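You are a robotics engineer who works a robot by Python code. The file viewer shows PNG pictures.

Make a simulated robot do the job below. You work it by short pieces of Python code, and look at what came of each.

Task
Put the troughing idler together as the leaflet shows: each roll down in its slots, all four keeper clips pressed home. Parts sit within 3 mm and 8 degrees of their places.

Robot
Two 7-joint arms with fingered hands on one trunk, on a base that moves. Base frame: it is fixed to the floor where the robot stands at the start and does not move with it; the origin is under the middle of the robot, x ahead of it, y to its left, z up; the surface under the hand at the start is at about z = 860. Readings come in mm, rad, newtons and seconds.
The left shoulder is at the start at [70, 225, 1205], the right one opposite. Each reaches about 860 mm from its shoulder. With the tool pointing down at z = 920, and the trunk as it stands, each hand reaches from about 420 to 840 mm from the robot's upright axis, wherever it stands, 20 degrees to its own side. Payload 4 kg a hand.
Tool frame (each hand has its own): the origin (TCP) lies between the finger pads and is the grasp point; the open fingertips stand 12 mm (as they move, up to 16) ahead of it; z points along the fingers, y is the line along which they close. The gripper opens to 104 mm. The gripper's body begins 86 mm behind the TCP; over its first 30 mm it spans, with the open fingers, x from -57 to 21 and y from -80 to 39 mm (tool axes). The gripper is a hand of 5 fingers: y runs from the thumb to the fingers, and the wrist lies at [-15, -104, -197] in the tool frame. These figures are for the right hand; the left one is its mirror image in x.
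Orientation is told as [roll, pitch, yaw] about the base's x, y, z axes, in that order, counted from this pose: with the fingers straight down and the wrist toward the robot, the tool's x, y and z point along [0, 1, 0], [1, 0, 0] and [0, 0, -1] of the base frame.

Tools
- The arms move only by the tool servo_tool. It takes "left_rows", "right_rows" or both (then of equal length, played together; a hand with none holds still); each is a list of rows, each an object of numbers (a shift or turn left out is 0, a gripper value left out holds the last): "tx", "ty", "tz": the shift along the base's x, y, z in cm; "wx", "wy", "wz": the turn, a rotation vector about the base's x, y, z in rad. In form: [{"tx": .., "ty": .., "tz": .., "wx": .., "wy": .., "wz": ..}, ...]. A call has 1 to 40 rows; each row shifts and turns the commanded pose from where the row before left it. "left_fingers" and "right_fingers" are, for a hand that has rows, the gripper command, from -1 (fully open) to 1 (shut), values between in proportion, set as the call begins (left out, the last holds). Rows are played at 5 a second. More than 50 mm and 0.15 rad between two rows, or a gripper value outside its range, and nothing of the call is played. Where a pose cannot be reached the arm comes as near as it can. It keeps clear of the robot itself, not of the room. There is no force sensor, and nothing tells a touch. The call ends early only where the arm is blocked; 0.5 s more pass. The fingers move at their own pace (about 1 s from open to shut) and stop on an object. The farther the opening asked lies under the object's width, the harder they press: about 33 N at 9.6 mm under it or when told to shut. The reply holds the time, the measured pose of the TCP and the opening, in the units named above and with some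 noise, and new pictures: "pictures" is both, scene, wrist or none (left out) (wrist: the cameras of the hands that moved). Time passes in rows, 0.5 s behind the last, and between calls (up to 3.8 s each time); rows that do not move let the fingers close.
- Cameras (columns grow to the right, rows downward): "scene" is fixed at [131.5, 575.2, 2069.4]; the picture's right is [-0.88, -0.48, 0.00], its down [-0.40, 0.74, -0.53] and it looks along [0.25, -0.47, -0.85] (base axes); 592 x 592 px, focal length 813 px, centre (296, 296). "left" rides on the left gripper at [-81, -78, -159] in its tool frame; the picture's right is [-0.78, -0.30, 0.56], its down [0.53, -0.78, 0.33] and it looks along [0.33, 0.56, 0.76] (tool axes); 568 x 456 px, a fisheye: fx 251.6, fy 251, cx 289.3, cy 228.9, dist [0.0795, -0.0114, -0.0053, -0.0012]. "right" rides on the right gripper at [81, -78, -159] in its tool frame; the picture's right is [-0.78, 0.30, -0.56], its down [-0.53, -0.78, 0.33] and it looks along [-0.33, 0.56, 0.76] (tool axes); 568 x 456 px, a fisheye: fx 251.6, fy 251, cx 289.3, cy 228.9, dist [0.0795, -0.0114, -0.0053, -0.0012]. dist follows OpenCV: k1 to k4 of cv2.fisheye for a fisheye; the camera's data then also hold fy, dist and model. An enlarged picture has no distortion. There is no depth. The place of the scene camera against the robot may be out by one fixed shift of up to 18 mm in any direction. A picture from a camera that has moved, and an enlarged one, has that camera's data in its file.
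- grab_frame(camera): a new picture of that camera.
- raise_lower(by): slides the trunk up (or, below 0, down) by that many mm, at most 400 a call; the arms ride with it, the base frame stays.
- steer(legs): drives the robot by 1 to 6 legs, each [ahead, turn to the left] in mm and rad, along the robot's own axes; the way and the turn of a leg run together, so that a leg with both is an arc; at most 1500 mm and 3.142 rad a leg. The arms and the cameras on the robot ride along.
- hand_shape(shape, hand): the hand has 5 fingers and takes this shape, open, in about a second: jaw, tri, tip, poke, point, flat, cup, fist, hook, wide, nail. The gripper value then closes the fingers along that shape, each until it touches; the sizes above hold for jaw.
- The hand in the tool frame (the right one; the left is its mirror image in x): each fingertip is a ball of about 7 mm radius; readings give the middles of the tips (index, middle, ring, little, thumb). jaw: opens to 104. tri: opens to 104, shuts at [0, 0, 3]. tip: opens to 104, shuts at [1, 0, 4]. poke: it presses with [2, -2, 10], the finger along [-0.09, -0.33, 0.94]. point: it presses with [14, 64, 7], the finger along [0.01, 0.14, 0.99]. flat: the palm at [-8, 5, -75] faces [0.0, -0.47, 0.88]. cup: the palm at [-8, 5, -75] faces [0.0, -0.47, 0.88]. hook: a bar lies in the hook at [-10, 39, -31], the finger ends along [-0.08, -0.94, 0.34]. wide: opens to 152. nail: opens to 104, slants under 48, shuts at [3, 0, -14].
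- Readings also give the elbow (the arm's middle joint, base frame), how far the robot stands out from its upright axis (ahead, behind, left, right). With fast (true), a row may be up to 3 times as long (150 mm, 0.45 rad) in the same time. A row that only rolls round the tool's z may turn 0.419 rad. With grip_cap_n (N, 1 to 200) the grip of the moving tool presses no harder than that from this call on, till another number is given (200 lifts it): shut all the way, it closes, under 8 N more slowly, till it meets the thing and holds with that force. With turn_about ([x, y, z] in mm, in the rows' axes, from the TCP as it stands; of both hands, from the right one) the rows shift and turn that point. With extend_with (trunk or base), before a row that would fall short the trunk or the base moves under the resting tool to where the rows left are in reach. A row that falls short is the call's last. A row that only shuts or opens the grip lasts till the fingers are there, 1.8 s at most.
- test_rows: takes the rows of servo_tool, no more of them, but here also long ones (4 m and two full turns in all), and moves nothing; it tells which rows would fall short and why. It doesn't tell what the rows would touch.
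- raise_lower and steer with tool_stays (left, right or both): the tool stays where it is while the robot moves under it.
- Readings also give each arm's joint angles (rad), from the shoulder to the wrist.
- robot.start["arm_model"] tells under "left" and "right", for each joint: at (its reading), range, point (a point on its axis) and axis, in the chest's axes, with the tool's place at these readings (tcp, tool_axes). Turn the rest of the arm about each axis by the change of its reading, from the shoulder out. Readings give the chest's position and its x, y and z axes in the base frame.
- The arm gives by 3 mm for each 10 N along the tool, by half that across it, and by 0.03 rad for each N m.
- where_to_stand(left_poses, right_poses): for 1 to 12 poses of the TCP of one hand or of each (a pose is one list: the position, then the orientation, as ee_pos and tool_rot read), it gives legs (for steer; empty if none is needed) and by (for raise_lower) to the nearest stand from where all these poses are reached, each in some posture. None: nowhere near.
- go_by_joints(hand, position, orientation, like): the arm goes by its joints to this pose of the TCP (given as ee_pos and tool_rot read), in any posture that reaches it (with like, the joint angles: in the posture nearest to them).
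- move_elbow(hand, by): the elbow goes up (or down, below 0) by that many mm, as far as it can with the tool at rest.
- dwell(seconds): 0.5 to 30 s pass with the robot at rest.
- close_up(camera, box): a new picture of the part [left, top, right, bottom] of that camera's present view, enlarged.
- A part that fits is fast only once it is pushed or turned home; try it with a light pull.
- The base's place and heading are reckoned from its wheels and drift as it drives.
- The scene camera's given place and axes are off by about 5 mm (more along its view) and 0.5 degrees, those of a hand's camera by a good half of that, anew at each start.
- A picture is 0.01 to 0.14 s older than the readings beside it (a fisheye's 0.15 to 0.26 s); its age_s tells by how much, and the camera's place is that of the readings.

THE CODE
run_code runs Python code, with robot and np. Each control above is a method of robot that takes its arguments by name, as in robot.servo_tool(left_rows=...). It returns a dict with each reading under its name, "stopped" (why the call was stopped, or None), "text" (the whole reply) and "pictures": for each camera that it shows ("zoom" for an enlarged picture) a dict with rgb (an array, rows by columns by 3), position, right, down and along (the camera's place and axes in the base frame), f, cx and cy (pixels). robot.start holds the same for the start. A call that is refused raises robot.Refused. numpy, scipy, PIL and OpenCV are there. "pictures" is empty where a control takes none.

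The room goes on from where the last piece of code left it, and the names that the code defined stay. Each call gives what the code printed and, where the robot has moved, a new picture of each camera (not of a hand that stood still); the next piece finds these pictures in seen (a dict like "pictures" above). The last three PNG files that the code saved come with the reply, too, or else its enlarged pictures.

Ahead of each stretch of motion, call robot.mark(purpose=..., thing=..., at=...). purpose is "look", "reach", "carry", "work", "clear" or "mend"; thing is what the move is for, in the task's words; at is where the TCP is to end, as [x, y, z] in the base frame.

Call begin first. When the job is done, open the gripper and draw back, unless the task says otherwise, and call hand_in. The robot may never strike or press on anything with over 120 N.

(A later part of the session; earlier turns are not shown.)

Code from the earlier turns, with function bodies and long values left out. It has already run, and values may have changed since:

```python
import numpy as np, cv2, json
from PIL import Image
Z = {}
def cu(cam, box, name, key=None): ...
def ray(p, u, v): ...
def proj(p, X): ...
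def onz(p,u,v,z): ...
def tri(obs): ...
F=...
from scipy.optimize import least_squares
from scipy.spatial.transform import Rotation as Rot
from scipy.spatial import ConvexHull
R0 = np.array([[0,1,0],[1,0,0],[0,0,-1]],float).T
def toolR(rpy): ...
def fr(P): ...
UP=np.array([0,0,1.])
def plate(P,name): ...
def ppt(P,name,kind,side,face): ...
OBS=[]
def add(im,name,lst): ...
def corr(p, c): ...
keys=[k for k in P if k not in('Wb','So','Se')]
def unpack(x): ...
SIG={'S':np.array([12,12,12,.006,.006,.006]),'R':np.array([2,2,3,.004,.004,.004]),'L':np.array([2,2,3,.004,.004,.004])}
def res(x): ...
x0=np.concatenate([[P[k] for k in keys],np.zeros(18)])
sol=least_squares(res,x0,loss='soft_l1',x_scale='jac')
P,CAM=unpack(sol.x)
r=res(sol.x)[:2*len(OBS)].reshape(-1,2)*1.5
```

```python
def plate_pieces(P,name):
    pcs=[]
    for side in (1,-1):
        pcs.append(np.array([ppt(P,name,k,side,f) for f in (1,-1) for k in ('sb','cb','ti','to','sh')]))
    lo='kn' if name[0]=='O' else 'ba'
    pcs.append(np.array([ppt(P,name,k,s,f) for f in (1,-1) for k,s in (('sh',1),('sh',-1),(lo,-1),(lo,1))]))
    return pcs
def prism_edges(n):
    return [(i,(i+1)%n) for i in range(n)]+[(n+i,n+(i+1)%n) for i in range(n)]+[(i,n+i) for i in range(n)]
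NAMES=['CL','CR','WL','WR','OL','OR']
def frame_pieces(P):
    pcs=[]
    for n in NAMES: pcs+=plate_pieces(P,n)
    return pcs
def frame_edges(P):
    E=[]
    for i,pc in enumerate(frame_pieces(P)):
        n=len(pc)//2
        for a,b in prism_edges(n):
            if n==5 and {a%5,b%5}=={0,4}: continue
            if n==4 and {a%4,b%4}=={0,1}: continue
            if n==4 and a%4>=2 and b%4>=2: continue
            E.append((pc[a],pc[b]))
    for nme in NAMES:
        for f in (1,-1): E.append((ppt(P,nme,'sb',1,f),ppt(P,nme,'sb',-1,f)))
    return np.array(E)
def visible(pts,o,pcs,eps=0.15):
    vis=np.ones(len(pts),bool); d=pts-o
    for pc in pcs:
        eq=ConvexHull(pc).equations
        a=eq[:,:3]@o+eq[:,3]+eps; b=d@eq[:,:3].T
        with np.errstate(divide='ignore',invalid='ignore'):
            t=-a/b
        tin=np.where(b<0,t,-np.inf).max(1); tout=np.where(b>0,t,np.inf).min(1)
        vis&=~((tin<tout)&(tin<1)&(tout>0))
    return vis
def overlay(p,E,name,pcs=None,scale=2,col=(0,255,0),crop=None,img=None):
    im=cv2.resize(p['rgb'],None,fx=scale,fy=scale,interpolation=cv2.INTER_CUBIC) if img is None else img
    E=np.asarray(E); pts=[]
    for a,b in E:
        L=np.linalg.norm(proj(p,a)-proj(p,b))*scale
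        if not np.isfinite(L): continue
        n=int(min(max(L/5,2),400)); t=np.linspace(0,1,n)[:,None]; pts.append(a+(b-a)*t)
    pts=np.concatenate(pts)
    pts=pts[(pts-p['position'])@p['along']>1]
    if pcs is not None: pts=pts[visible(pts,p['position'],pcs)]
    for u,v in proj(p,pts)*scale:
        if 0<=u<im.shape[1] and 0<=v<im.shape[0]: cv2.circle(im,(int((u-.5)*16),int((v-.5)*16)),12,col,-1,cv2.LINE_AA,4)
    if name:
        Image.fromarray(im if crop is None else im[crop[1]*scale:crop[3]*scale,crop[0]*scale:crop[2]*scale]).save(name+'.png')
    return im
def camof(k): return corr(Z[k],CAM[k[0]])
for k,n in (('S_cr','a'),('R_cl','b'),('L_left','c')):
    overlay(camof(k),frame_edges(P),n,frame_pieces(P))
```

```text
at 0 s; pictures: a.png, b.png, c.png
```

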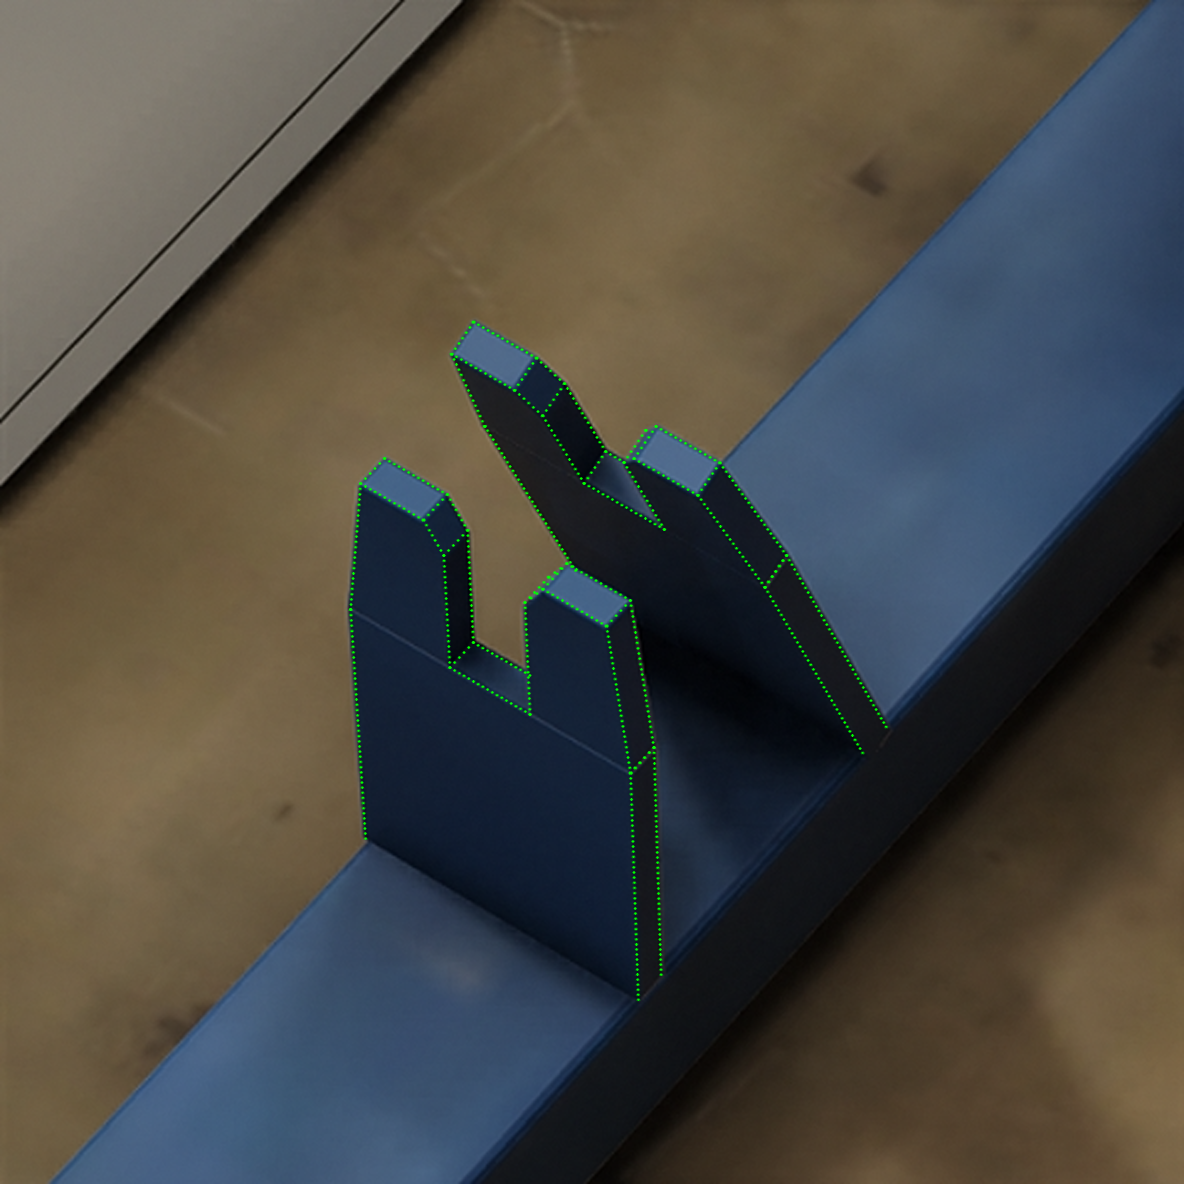

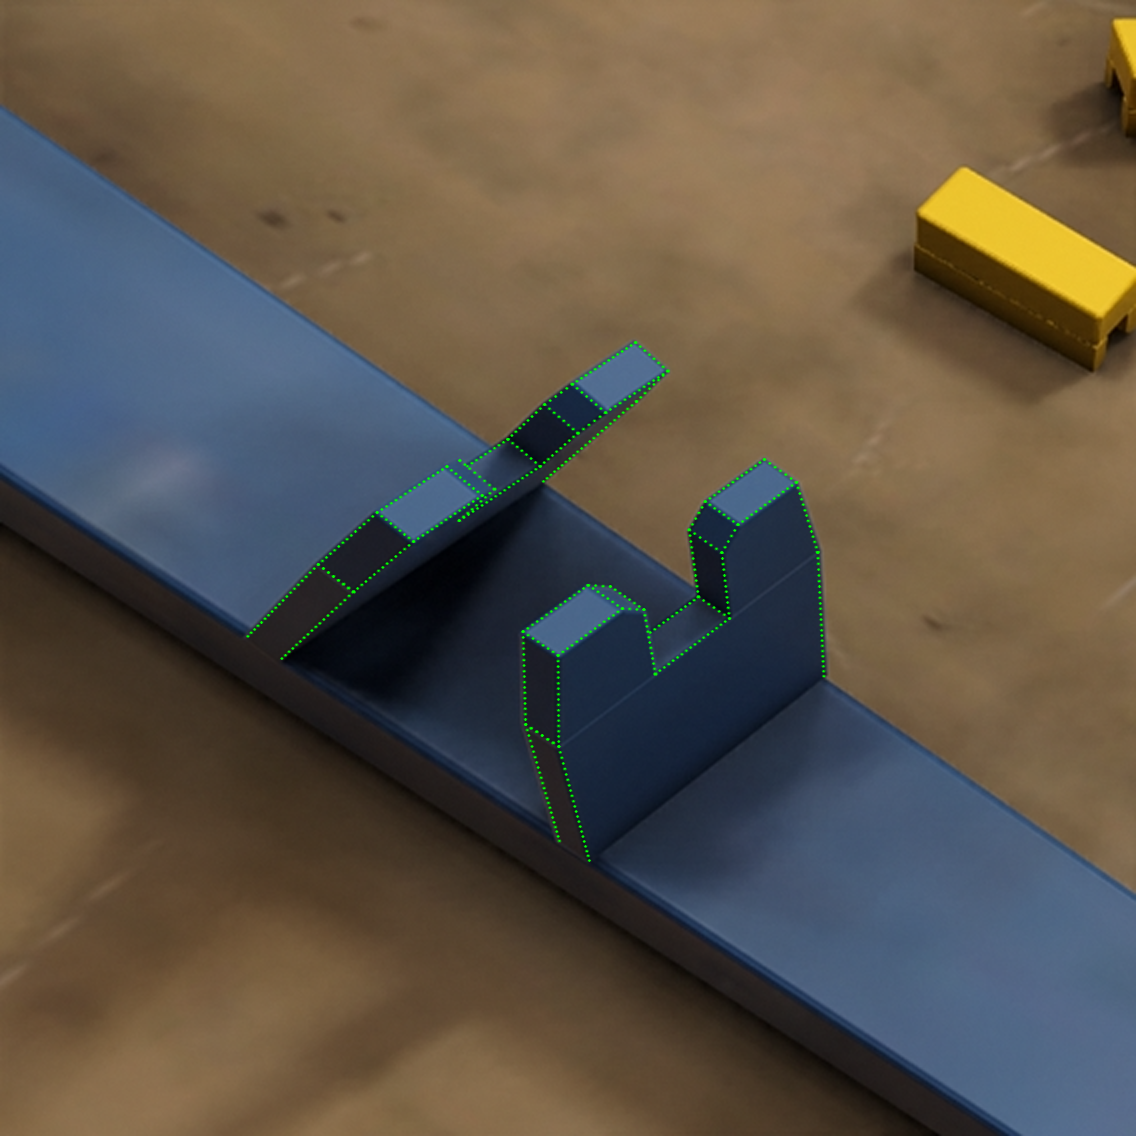

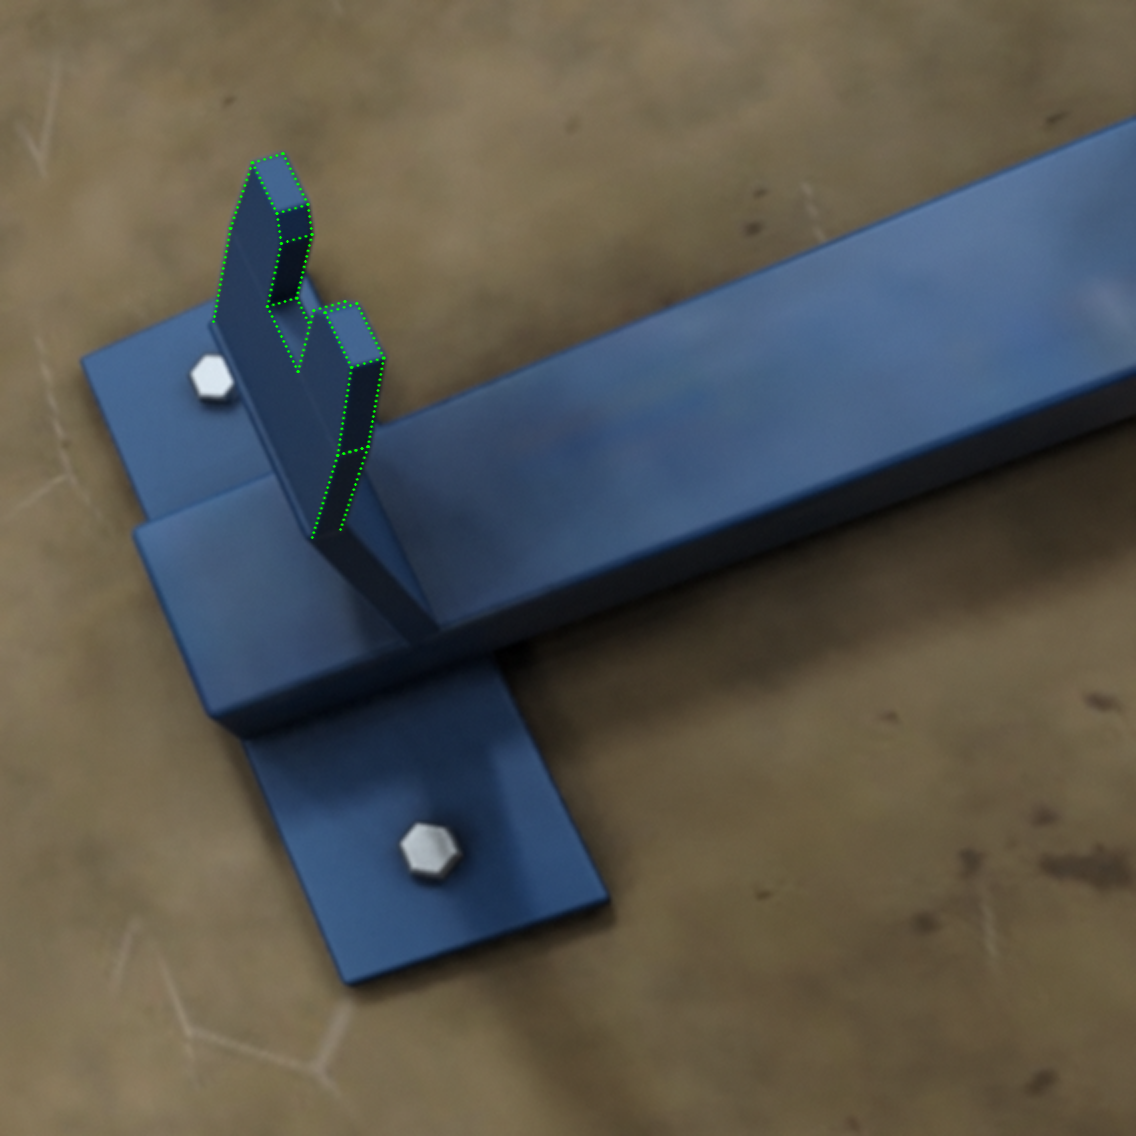

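```python
for k in ('sA','sB','sC'): Z['S_'+k]=Z[k]
cu('right',[108,345,134,371],'R_sA'); cu('right',[70,316,96,342],'R_sB'); cu('left',[436,320,460,344],'L_sC')
cu('left',[476,304,500,328],None,'L_sB')
def T3(o): return tri([(camof(a),u,v) for a,u,v in o])
print('A left end', T3([('S_sA',232,342),('R_AB',420,272)]))
print('B left end', T3([('S_sB',241,345),('L_C',522,138)]))
print('B right end', T3([('S_B',450,112),('R_AB',274,196)]))
print('C right end', T3([('S_sC',300,280),('L_C',383,172)]))
```

```text
A left end (array([ 422.69, -108.09,  902.79]), [0.63, 0.63])
B left end (array([453.96, 120.92, 898.31]), [0.08, 0.08])
B right end (array([431.04, -50.48, 898.59]), [0.77, 0.77])
C right end (array([460.33, 180.08, 898.37]), [0.71, 0.71])
at 0 s; pictures: R_sA.png, R_sB.png, L_sC.png
```

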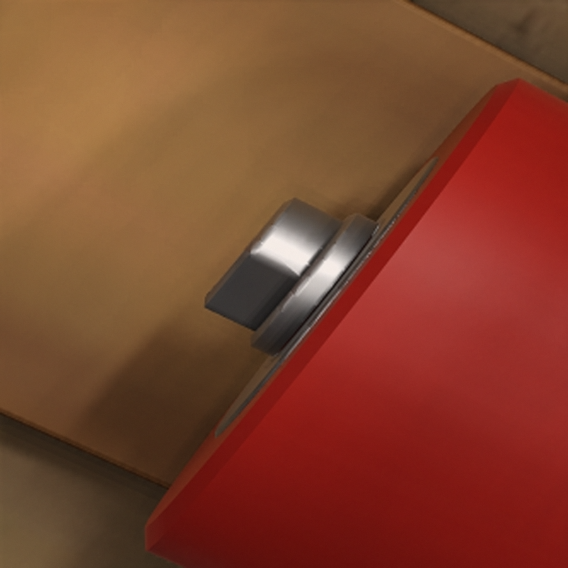

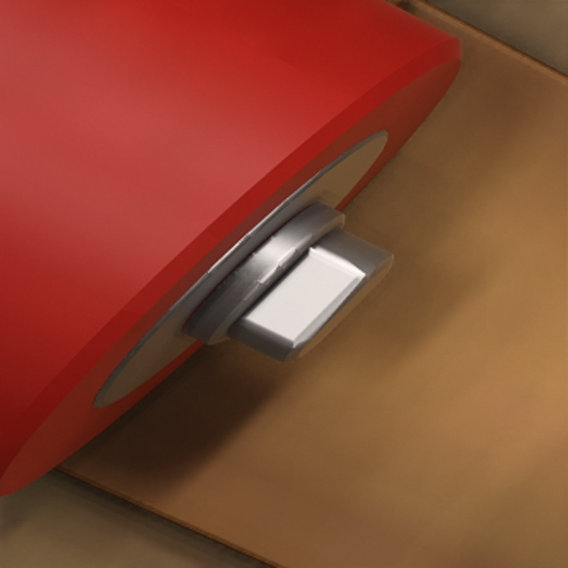

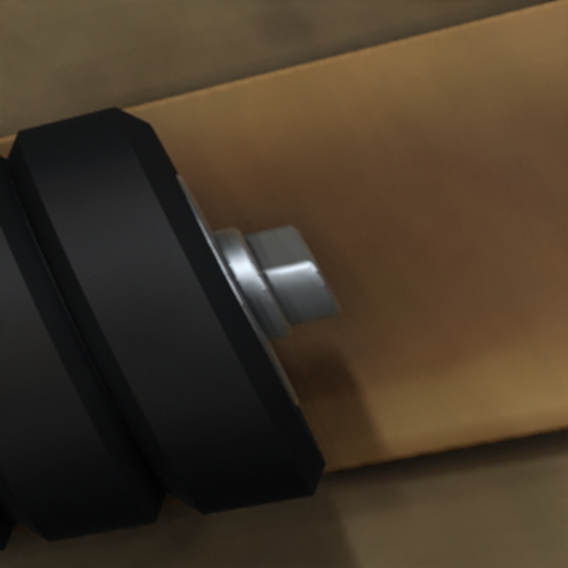

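```python
RD=dict(R=30.,Lh=75.,cf=1.5,rw=17.,Lwz=75.6,rc=8.5,Lc=79.,rs=7.,hf=5.,Le=87.)
def roll_frame(c,yaw,tilt,phi):
    # axis a (to the left), e1 = flat normal, e2 = along flats. phi: turn about the axis from flats-upright (right-handed about a)
    ew=np.array([np.cos(yaw),np.sin(yaw),0]); es=np.array([-np.sin(yaw),np.cos(yaw),0])
    a=np.cos(tilt)*es+np.sin(tilt)*UP; u=np.cross(ew,a)
    M=np.stack([ew,a,u],1)@Rot.from_rotvec([0,phi,0]).as_matrix()
    return np.array(c,float),M
def circ(r,y,n=48):
    t=np.linspace(0,2*np.pi,n,endpoint=False); return np.stack([r*np.cos(t),np.full(n,y),r*np.sin(t)],1)
def dd(r,hf,y,n=7):
    t0=np.arcsin(min(hf/r,1)); t=np.linspace(-t0,t0,n)
    A=np.stack([r*np.sin(t),np.full(n,y),r*np.cos(t)],1); return np.concatenate([A,A*[-1,1,-1]])
def loop(Q): return np.stack([Q,np.roll(Q,-1,0)],1)
def sil(r,y0,y1,ol):
    d=np.hypot(ol[0],ol[2]); b=np.arctan2(ol[2],ol[0]); h=np.arccos(r/d)
    return np.array([[[r*np.cos(b+s*h),y,r*np.sin(b+s*h)] for y in (y0,y1)] for s in (1,-1)])
def roll_model(D,c,M,o,parts='all'):
    ol=M.T@(o-c); E=[];pcs=[];tag=[]
    def ad(e,t): E.append(e); tag.extend([t]*len(e))
    ad(sil(D['R'],-D['Lh']+D['cf'],D['Lh']-D['cf'],ol),'sil')
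    pcs.append(np.concatenate([circ(D['R'],s*(D['Lh']-D['cf'])) for s in (1,-1)]+[circ(D['R']-D['cf'],s*D['Lh']) for s in (1,-1)]))
    for s in (1,-1):
        ad(loop(circ(D['R'],s*(D['Lh']-D['cf']))),'rim'); ad(loop(circ(D['R']-D['cf'],s*D['Lh'])),'rim2')
        ad(loop(circ(D['rw'],s*D['Lwz'])),'wash')
        ad(loop(circ(D['rc'],s*D['Lc'],24)),'col'); ad(sil(D['rc'],s*D['Lwz'],s*D['Lc'],ol),'col')
        pcs.append(np.concatenate([circ(D['rc'],s*D['Lh'],24),circ(D['rc'],s*D['Lc'],24)]))
        A=dd(D['rs'],D['hf'],s*D['Lc']); B=dd(D['rs'],D['hf'],s*D['Le'])
        ad(loop(A),'shb'); ad(loop(B),'she'); ad(np.array([[A[i],B[i]] for i in (0,6,7,13)]),'shl'); pcs.append(np.concatenate([A,B]))
    E=np.concatenate(E)@M.T+c
    return E,[q@M.T+c for q in pcs],np.array(tag)
ROLL={'A':[411.5,-194.5,898.4,-0.127,0,-0.5],'B':[442.5,35.2,898.4,-0.127,0,-1.45],'C':[471.5,266.5,898.4,-0.127,0,0.]}
def rf(x): return roll_frame(x[:3],*x[3:6])
def show_roll(k,x,name,D=None,scale=1,**kw):
    p=camof(k); E,pcs,_=roll_model(D or RD,*rf(x),p['position']); return overlay(p,E,name,pcs,scale=scale,**kw)
ROLL['A'][5]=0.5; ROLL['C'][5]=-0.5
def mosaic(ims,name,n=2,size=592):
    ims=[cv2.resize(i,(size,size)) if i.shape[0]!=size or i.shape[1]!=size else i for i in ims]
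    while len(ims)%n: ims.append(np.zeros_like(ims[0]))
    Image.fromarray(np.concatenate([np.concatenate(ims[i:i+n],1) for i in range(0,len(ims),n)],0)).save(name+'.png')
mosaic([show_roll(k,ROLL[r],None) for k,r in (('S_sA','A'),('R_sA','A'),('S_sB','B'),('R_sB','B'))],'a')
mosaic([show_roll(k,ROLL[r],None) for k,r in (('S_sC','C'),('L_sC','C'),('S_A','A'),('L_C','C'))],'b')
```

```text
at 0 s; pictures: a.png, b.png
```

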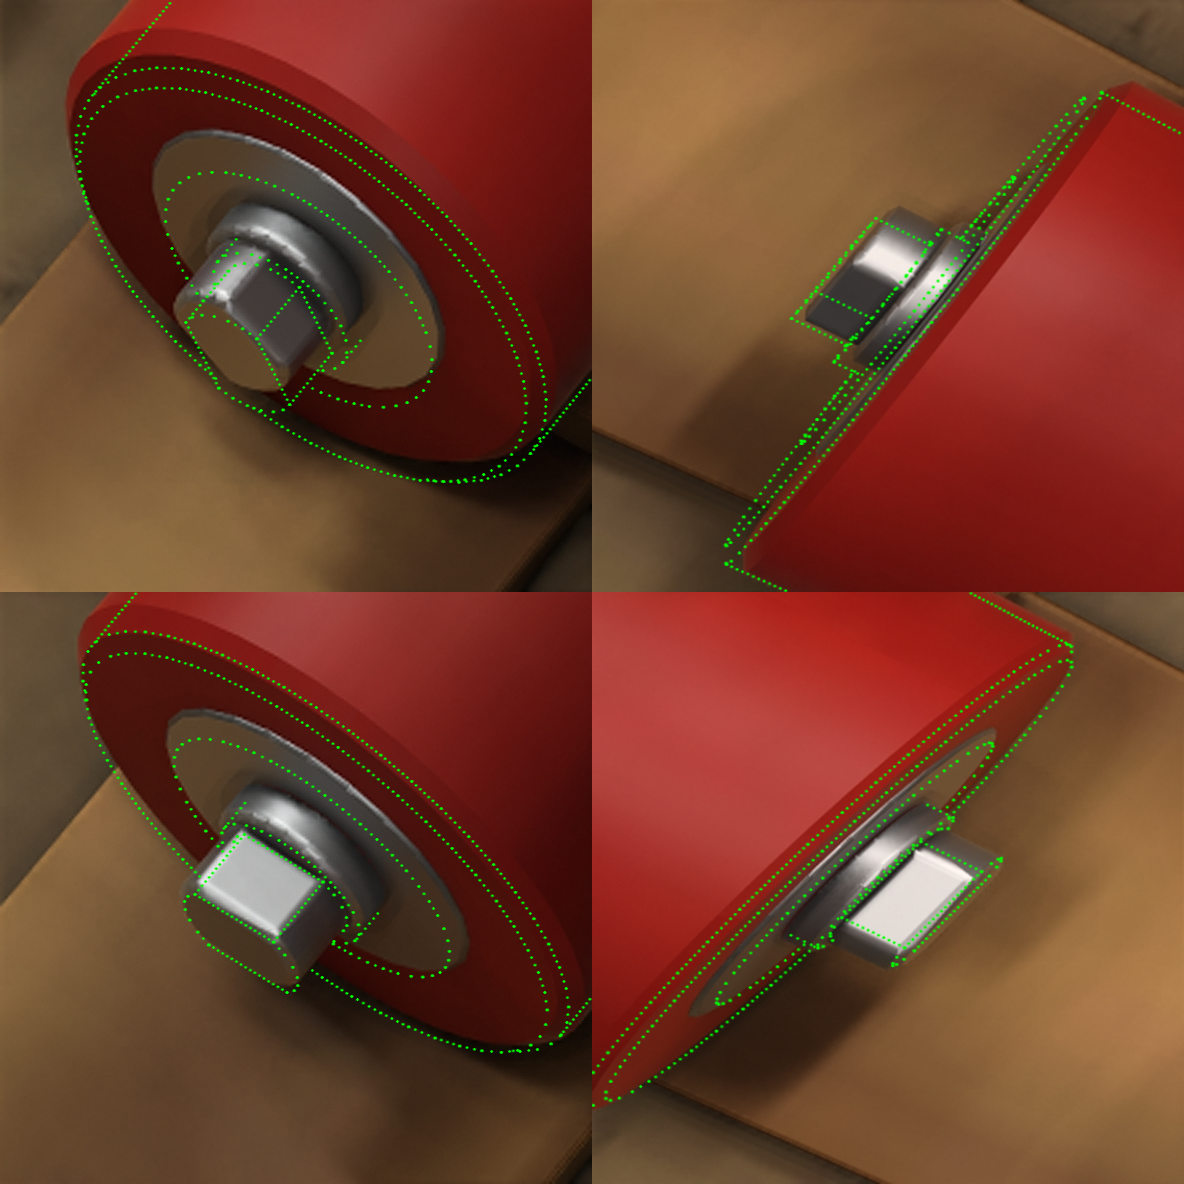

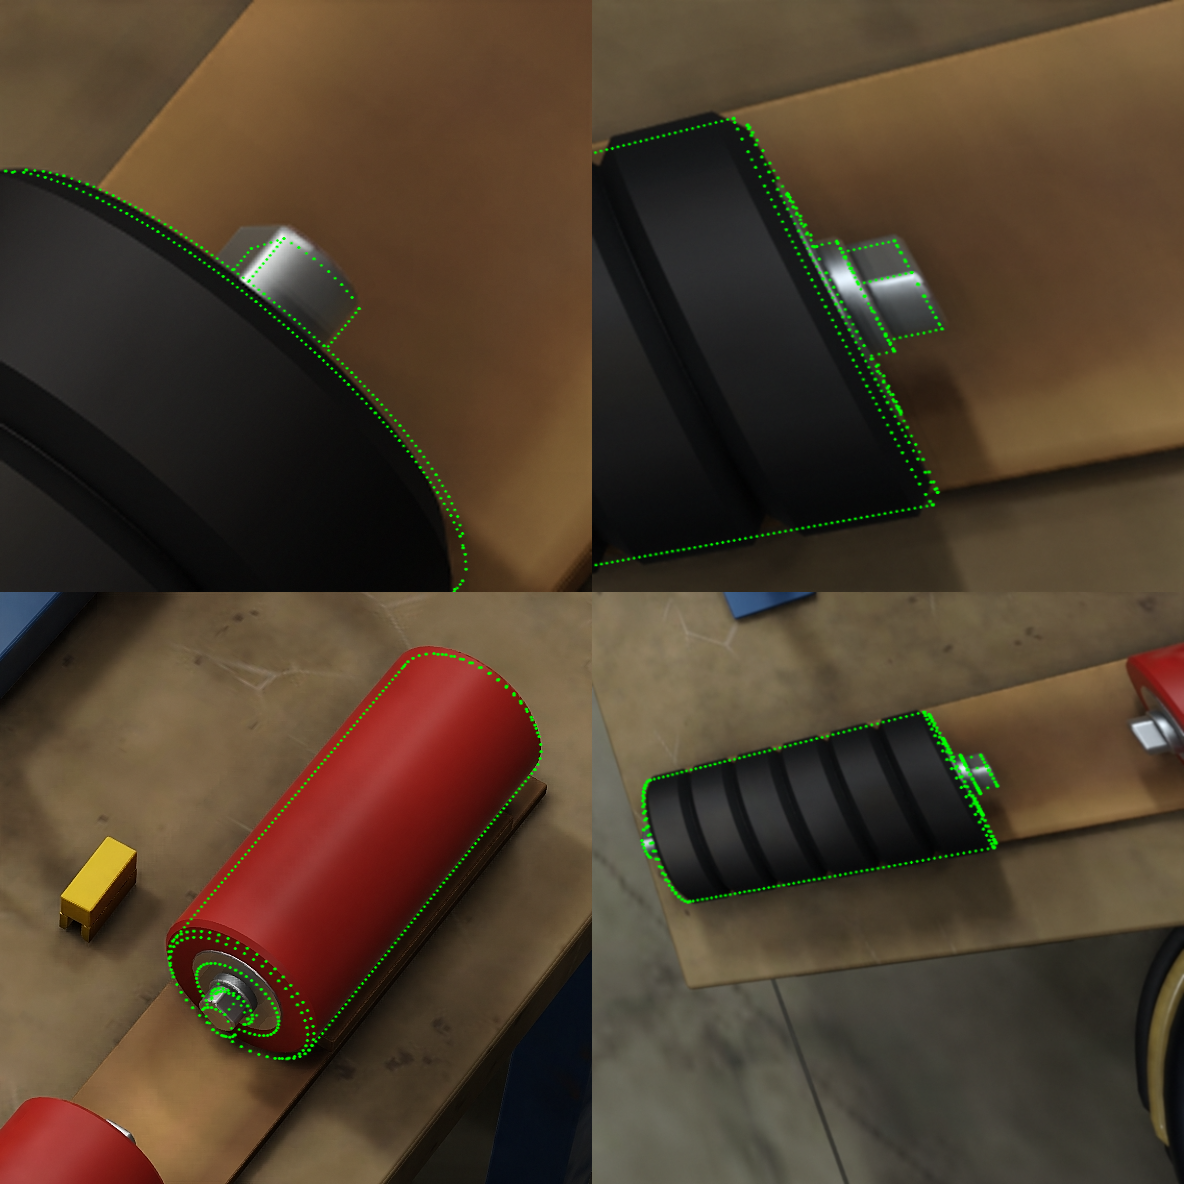

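```python
from scipy.ndimage import map_coordinates, gaussian_filter
def prep(p,s=1.0):
    if 'sm' not in p:
        p['sm']=np.stack([gaussian_filter(np.sqrt(p['rgb'][...,i].astype(np.float32))*16,s) for i in range(3)],-1)
    return p['sm']
def find_edges(p,img,E,pcs,rng,step=6,thr=2.0,keep=None,mask=None):
    idx=[];ts=[]
    A=proj(p,E[:,0]);B=proj(p,E[:,1]);L=np.linalg.norm(B-A,axis=1)
    front=((E[:,0]-p['position'])@p['along']>5)&((E[:,1]-p['position'])@p['along']>5)
    for i in range(len(E)):
        if (keep is not None and not keep[i]) or L[i]<1.5 or not front[i]: continue
        n=int(min(max(1,L[i]/step),300)); t=(np.arange(n)+.5)/n
        idx+= [i]*n; ts+=list(t)
    idx=np.array(idx,int);ts=np.array(ts)
    if len(idx)==0: return None
    X=E[idx,0]+(E[idx,1]-E[idx,0])*ts[:,None]
    uv=proj(p,X); H,W=img.shape[:2]
    ok=(uv[:,0]>rng+2)&(uv[:,0]<W-rng-2)&(uv[:,1]>rng+2)&(uv[:,1]<H-rng-2)
    idx,ts,X,uv=idx[ok],ts[ok],X[ok],uv[ok]
    if len(idx)==0: return None
    ok=visible(X,p['position'],pcs)
    if mask is not None: ok&=mask[uv[:,1].astype(int),uv[:,0].astype(int)]
    idx,ts,X,uv=idx[ok],ts[ok],X[ok],uv[ok]
    if len(idx)==0: return None
    d=(B-A)[idx]/L[idx,None]; n=np.stack([-d[:,1],d[:,0]],1)
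    s=np.arange(-rng-1,rng+1.01,.5); prof=0
    for k in (-2,0,2):
        q=uv[:,None]+n[:,None]*s[None,:,None]+d[:,None]*k-.5
        prof=prof+np.stack([map_coordinates(img[...,c],[q[...,1],q[...,0]],order=1,mode='nearest') for c in range(3)],-1)/3
    g=np.linalg.norm(prof[:,2:]-prof[:,:-2],axis=-1); ss=s[1:-1]
    pk=np.zeros_like(g,bool); pk[:,1:-1]=(g[:,1:-1]>=g[:,:-2])&(g[:,1:-1]>=g[:,2:])
    sc=np.where(pk,np.sqrt(g)*np.exp(-.5*(ss/(rng*.7))**2),0); j=sc.argmax(1); r=np.arange(len(j))
    ok=(sc.max(1)>0)&(g[r,j]>thr); j=np.clip(j,1,g.shape[1]-2)
    den=g[r,j-1]-2*g[r,j]+g[r,j+1]; off=np.where(np.abs(den)>1e-6,.5*(g[r,j-1]-g[r,j+1])/np.where(np.abs(den)>1e-6,den,1),0)
    tgt=uv+n*(ss[j]+.5*np.clip(off,-1,1))[:,None]
    return idx[ok],ts[ok],n[ok],tgt[ok]
def edge_fit(x0,views,prior=None,rngs=(10,6,4,3),sig=1.5,verbose=True,step=6):
    # views: list of (picture key, fn(x)->(cam,E,pcs,keep), optional mask)
    x=np.array(x0,float)
    for rng in rngs:
        ms=[]
        for v in views:
            p,E,pcs,keep=v[1](x); ms.append(find_edges(p,prep(Z[v[0]]),E,pcs,rng,step=step,keep=keep,mask=v[2] if len(v)>2 else None))
        def rs(x,sep=False):
            out=[]
            for v,m in zip(views,ms):
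                if m is None: out.append(np.zeros(0)); continue
                p,E,_,_=v[1](x); idx,ts,n,tgt=m
                out.append(((proj(p,E[idx,0]+(E[idx,1]-E[idx,0])*ts[:,None])-tgt)*n).sum(1)/sig)
            if sep: return out
            if prior is not None: out.append(prior(x))
            return np.concatenate(out)
        ne=sum(len(o) for o in rs(x,True))
        def loss(z):
            rho=np.stack([np.log1p(z),1/(1+z),-1/(1+z)**2]); rho[0,ne:]=z[ne:]; rho[1,ne:]=1; rho[2]=0; return rho
        s=least_squares(rs,x,loss=loss,x_scale='jac',max_nfev=15); x=s.x
    if verbose: print({v[0]:(len(o),round(float(np.median(np.abs(o)))*sig,2) if len(o) else None) for v,o in zip(views,rs(x,True))})
    return x
RD.update(R=31.,Lh=73.,cf=1.8,rw=18.,Lwz=73.8,rc=9.,Lc=78.,rs=7.2,hf=5.2,Le=87.)
ROLL['A']=[412.3,-195.2,899.5,-0.127,0,0.9]; ROLL['B']=[442.5,35.2,899.3,-0.127,0,-1.55]
dk=list(RD)
def mk(k,r):
    def f(x):
        D=dict(zip(dk,x[:10])); y=x[10:15] if r=='A' else x[15:20]
        p=cams[k]; E,pcs,tag=roll_model(D,*roll_frame(y[:3],y[3],0,y[4]),p['position']); return p,E,pcs,None
    return (k,f)
cams={k:camof(k) for k in Z if k[:2] in('S_','R_','L_')}
x0=[RD[k] for k in dk]+[ROLL['A'][i] for i in (0,1,2,3,5)]+[ROLL['B'][i] for i in (0,1,2,3,5)]
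x=edge_fit(x0,[mk('S_sA','A'),mk('R_sA','A'),mk('S_A','A'),mk('R_AB','A'),mk('S_sB','B'),mk('R_sB','B'),mk('S_B','B'),mk('R_AB','B'),mk('L_sB','B')],rngs=(14,10,7,5,4),prior=lambda x:(x-np.array(x0))/np.array([1]*10+[3,3,3,.02,.3]*2))
RD.update(zip(dk,x[:10])); print({k:round(float(v),2) for k,v in RD.items()}); np.set_printoptions(precision=3); print(x[10:15],x[15:])
for r,y in (('A',x[10:15]),('B',x[15:])): ROLL[r]=[*y[:4],0,y[4]]
mosaic([show_roll(k,ROLL[r],None) for k,r in (('S_sA','A'),('R_sA','A'),('S_sB','B'),('R_sB','B'))],'a')
```

```text
{'S_sA': (546, 0.51), 'R_sA': (450, 0.59), 'S_A': (332, 0.18), 'R_AB': (251, 0.34), 'S_sB': (526, 0.64), 'R_sB': (497, 0.37), 'S_B': (409, 0.27), 'L_sB': (430, 1.16)}
{'R': 31.33, 'Lh': 74.37, 'cf': 1.97, 'rw': 18.9, 'Lwz': 74.51, 'rc': 8.9, 'Lc': 78.57, 'rs': 7.26, 'hf': 5.39, 'Le': 87.43}
[ 412.942 -196.027  899.588   -0.128    0.955] [442.535  34.979 899.824  -0.129  -1.498]
at 0 s; pictures: a.png
```

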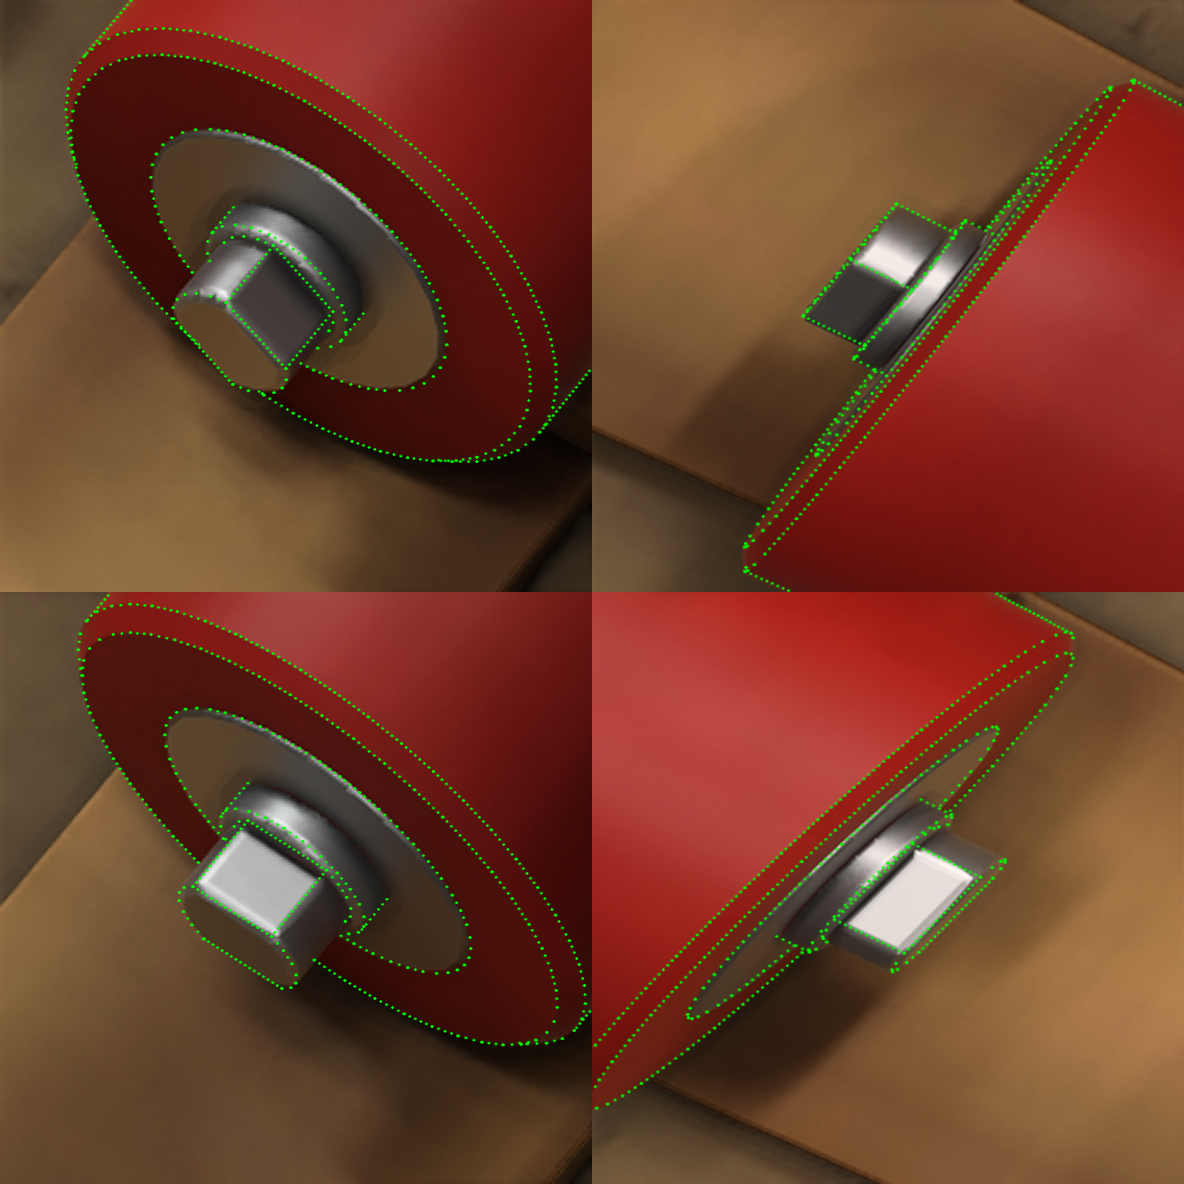

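```python
RDK=dict(RD); RDK['cf']=3.0
cu('left',[352,348,382,378],None,'L_sC2'); cams['L_sC2']=camof('L_sC2')
def mkC(k):
    def f(x):
        D=dict(RDK); D['R']=x[5]; D['cf']=x[6]
        p=cams[k]; E,pcs,tag=roll_model(D,*roll_frame(x[:3],x[3],0,x[4]),p['position']); return p,E,pcs,None
    return (k,f)
x0=np.array([472.1,266,899.8,-0.128,-0.5,31.3,3.])
x=edge_fit(x0,[mkC(k) for k in ('S_sC','L_sC','S_C','L_C','L_sC2')],rngs=(12,8,5,4),prior=lambda x:(x-x0)/np.array([3,3,3,.02,.3,1,1]))
print(x); ROLL['C']=[*x[:4],0,x[4]]; RDK['R'],RDK['cf']=x[5:7]
mosaic([show_roll(k,ROLL['C'],None,RDK) for k in ('S_sC','L_sC','L_sC2','L_C')],'a')
ims=[cu('scene',[310,250,340,280],None,'S_k3')['rgb'],cu('scene',[358,132,388,162],None,'S_k4')['rgb'],cu('right',[144,314,174,344],None,'R_k3')['rgb'],cu('right',[283,347,313,377],None,'R_k4')['rgb']]
mosaic(ims,'b')
ims=[cu('right',[126,161,152,187],None,'R_k2')['rgb'],cu('right',[141,143,167,169],None,'R_k1')['rgb'],cu('left',[431,171,455,195],None,'L_k2')['rgb'],cu('left',[415,154,439,178],None,'L_k1')['rgb']]
mosaic(ims,'c')
```

```text
{'S_sC': (221, 1.15), 'L_sC': (364, 1.12), 'S_C': (143, 0.94), 'L_C': (285, 0.59), 'L_sC2': (190, 0.67)}
[471.926 266.018 899.5    -0.125  -0.583  31.266   3.922]
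at 0 s; pictures: a.png, b.png, c.png
```

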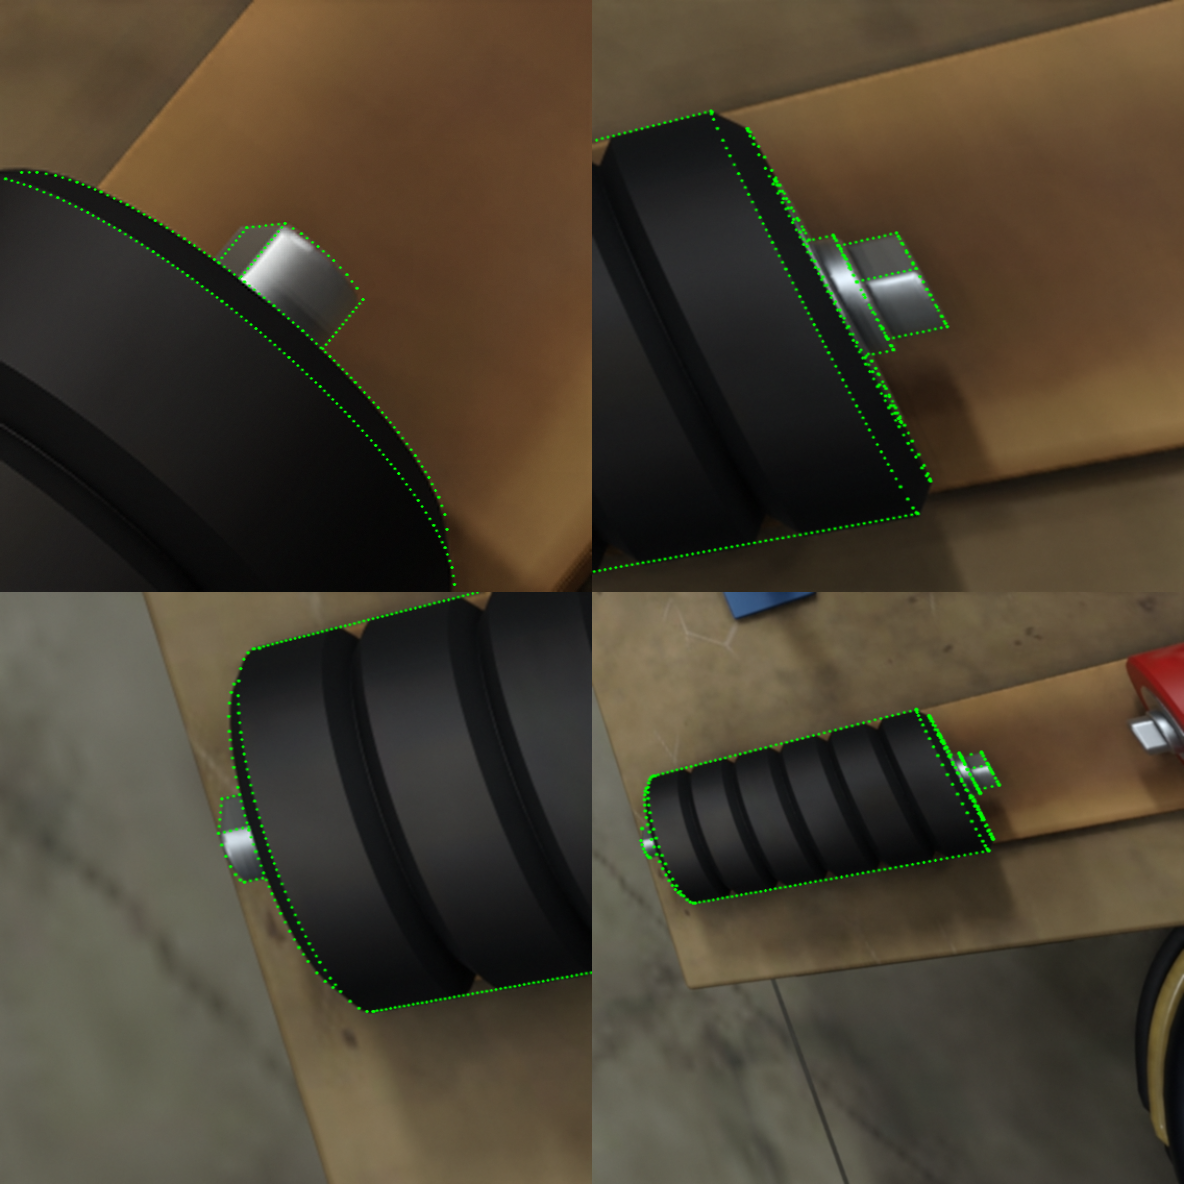

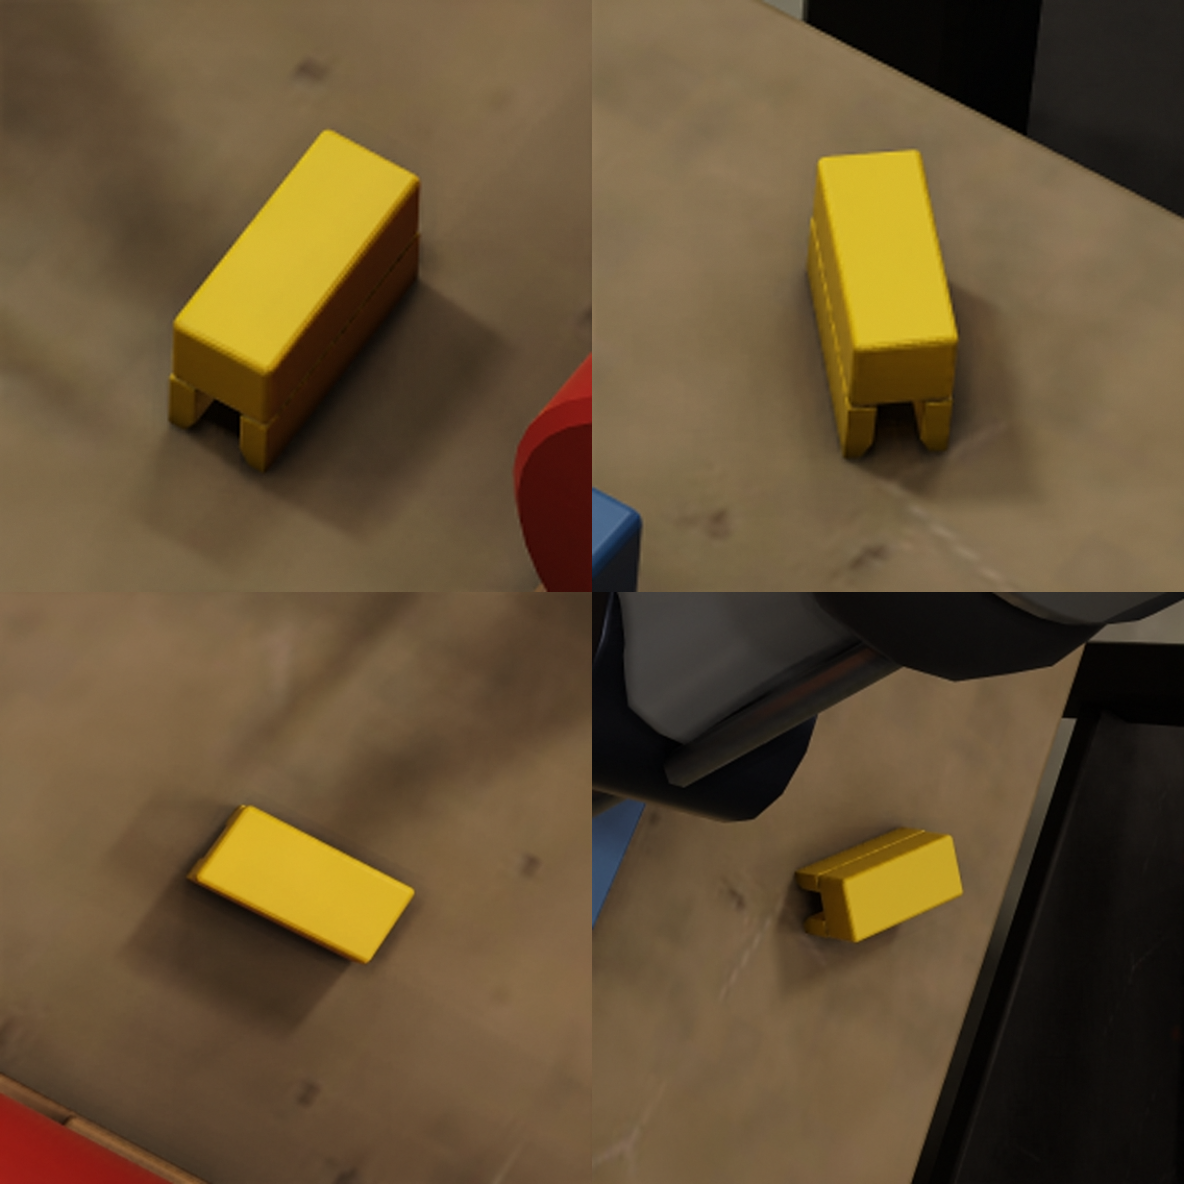

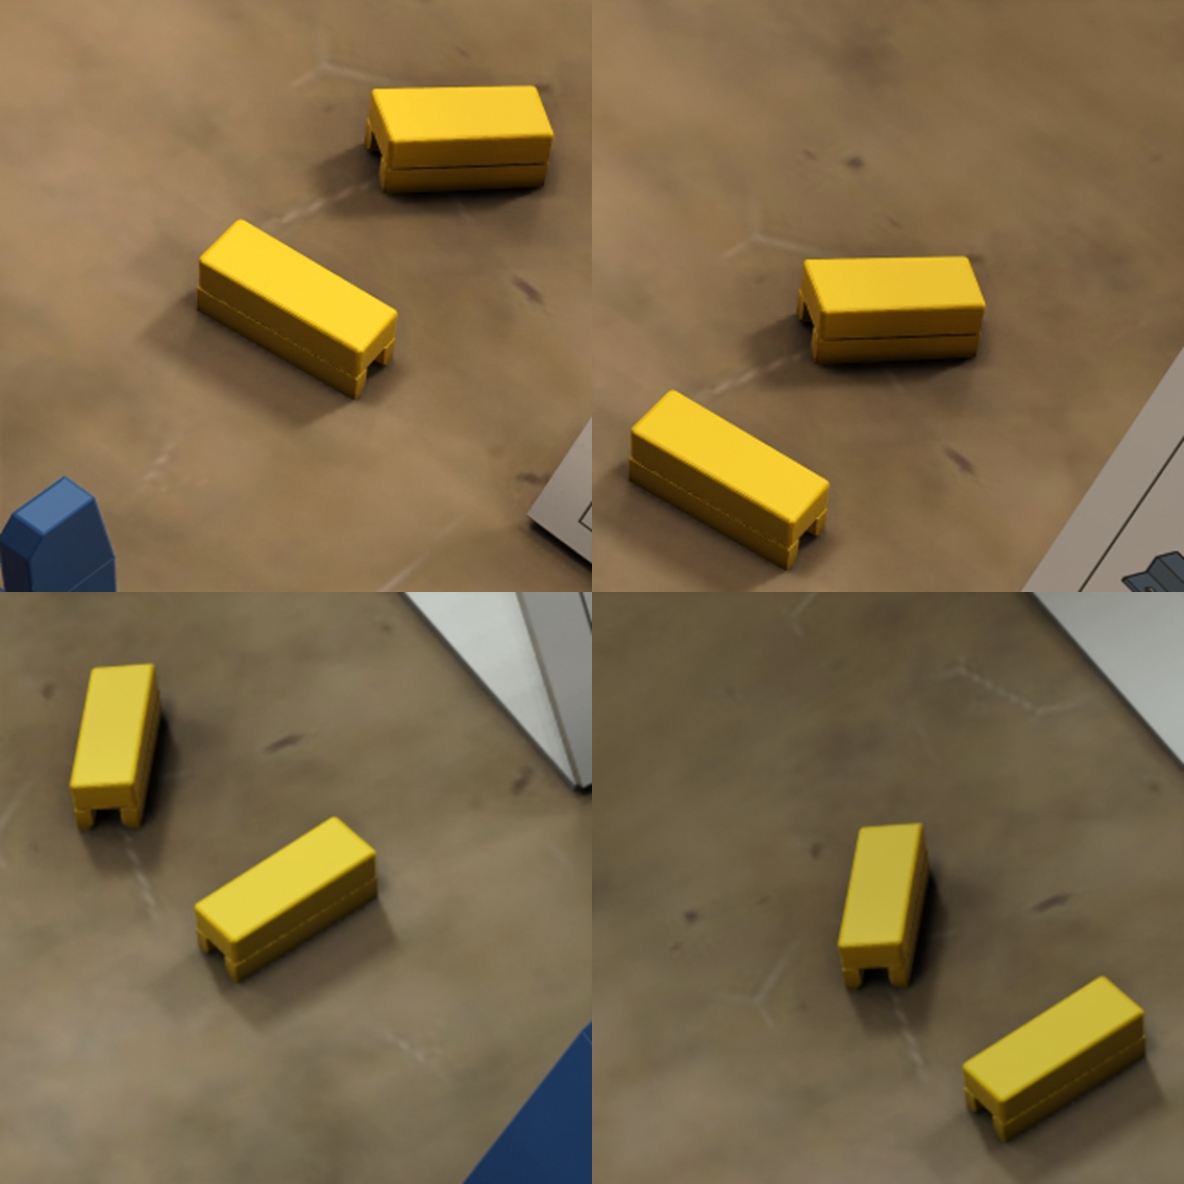

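```python
CD=dict(L=15.5,W=6.3,Ht=9.,Hl=9.,g=2.6,Wl=6.6,gc=1.3,hc=2.5)
def box(x0,x1,y0,y1,z0,z1): return np.array([[x0,y0,z0],[x1,y0,z0],[x1,y1,z0],[x0,y1,z0],[x0,y0,z1],[x1,y0,z1],[x1,y1,z1],[x0,y1,z1]],float)
def clip_model(D,c,M):
    # origin: middle of the channel's roof; x along the length, z up
    pcs=[box(-D['L'],D['L'],-D['W'],D['W'],0,D['Ht'])]
    for s in (1,-1):
        pr=[(D['g'],0),(D['Wl'],0),(D['Wl'],-D['Hl']),(D['g']+D['gc'],-D['Hl']),(D['g'],-D['Hl']+D['hc'])]
        pcs.append(np.array([[x,s*y,z] for x in (-D['L'],D['L']) for y,z in pr]))
    E=np.array([(pc[a],pc[b]) for pc in pcs for a,b in prism_edges(len(pc)//2)])
    return E@M.T+c,[q@M.T+c for q in pcs]
def Rz(a): return Rot.from_rotvec([0,0,a]).as_matrix()
K0={}
for n,o1,o2 in (('k1',[('R_k1',219*568/592,283*568/592),('L_k1',279*568/592,353*568/592)],[('R_k1',385*568/592,282*568/592),('L_k1',299*568/592,234*568/592)]),
                ('k2',[('R_k2',220*568/592,240*568/592),('L_k2',214*568/592,333*568/592)],[('R_k2',378*568/592,331*568/592),('L_k2',355*568/592,243*568/592)]),
                ('k3',[('S_k3',221,348),('R_k3',223*568/592,250*568/592)],[('S_k3',373,154),('R_k3',391*568/592,334*568/592)]),
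                ('k4',[('S_k4',313,344),('R_k4',258*568/592,318*568/592)],[('S_k4',277,154),('R_k4',364*568/592,272*568/592)])):
    a,ea=T3(o1); b,eb=T3(o2); print(n,a,b,ea,eb,np.linalg.norm(a-b)); m=(a+b)/2
    K0[n]=[m[0],m[1],m[2]-9,np.arctan2(*(b-a)[1::-1])]
ck=list(CD)
def mkk(k,i):
    cams[k]=camof(k)
    def f(x):
        D=dict(zip(ck,x[:8])); y=x[8+4*i:12+4*i]; E,pcs=clip_model(D,y[:3],Rz(y[3])); return cams[k],E,pcs,None
    return (k,f)
x0=np.array([CD[k] for k in ck]+sum([K0[n] for n in K0],[]))
V=[('R_k1',0),('L_k1',0),('R_k2',1),('L_k2',1),('S_k3',2),('R_k3',2),('S_k4',3),('R_k4',3)]
x=edge_fit(x0,[mkk(*v) for v in V],rngs=(10,7,5,4),prior=lambda x:(x-x0)/np.array([1]*8+[3,3,3,.1]*4))
CD.update(zip(ck,x[:8])); CLIP={n:x[8+4*i:12+4*i] for i,n in enumerate(K0)}
print({k:round(float(v),2) for k,v in CD.items()},CLIP)
def show_clip(k,c,M,name=None,**kw):
    E,pcs=clip_model(CD,c,M); return overlay(camof(k),E,name,pcs,scale=1,col=(0,0,255),**kw)
mosaic([show_clip(k,CLIP[k[2:]][:3],Rz(CLIP[k[2:]][3])) for k in ('S_k3','S_k4','R_k2','L_k1')],'a')
```

```text
k1 [766.41   45.627 884.239] [791.169  25.048 882.221] [0.36, 0.36] [0.2, 0.2] 32.25807491463871
k2 [723.172  48.744 882.065] [723.925  17.871 882.754] [0.17, 0.17] [0.21, 0.21] 30.890056975434845
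k3 [ 493.517 -137.922  882.224] [ 491.016 -168.725  882.276] [0.04, 0.04] [0.07, 0.07] 30.905174822175564
k4 [ 532.032 -431.118  881.97 ] [ 549.086 -455.71   883.005] [0.25, 0.25] [0.44, 0.44] 29.943992832397857
{'R_k1': (188, 0.66), 'L_k1': (156, 0.57), 'R_k2': (206, 0.82), 'L_k2': (189, 0.57), 'S_k3': (345, 0.49), 'R_k3': (212, 0.78), 'S_k4': (299, 0.82), 'R_k4': (153, 1.37)}
{'L': 15.63, 'W': 6.25, 'Ht': 10.3, 'Hl': 9.09, 'g': 2.79, 'Wl': 6.34, 'gc': 1.41, 'hc': 2.73} {'k1': array([779.093,  35.299, 872.665,  -0.71 ]), 'k2': array([723.673,  33.212, 872.119,  -1.538]), 'k3': array([ 492.307, -153.426,  871.918,   -1.65 ]), 'k4': array([ 541.001, -445.531,  870.035,   -0.97 ])}
at 0 s; pictures: a.png
```

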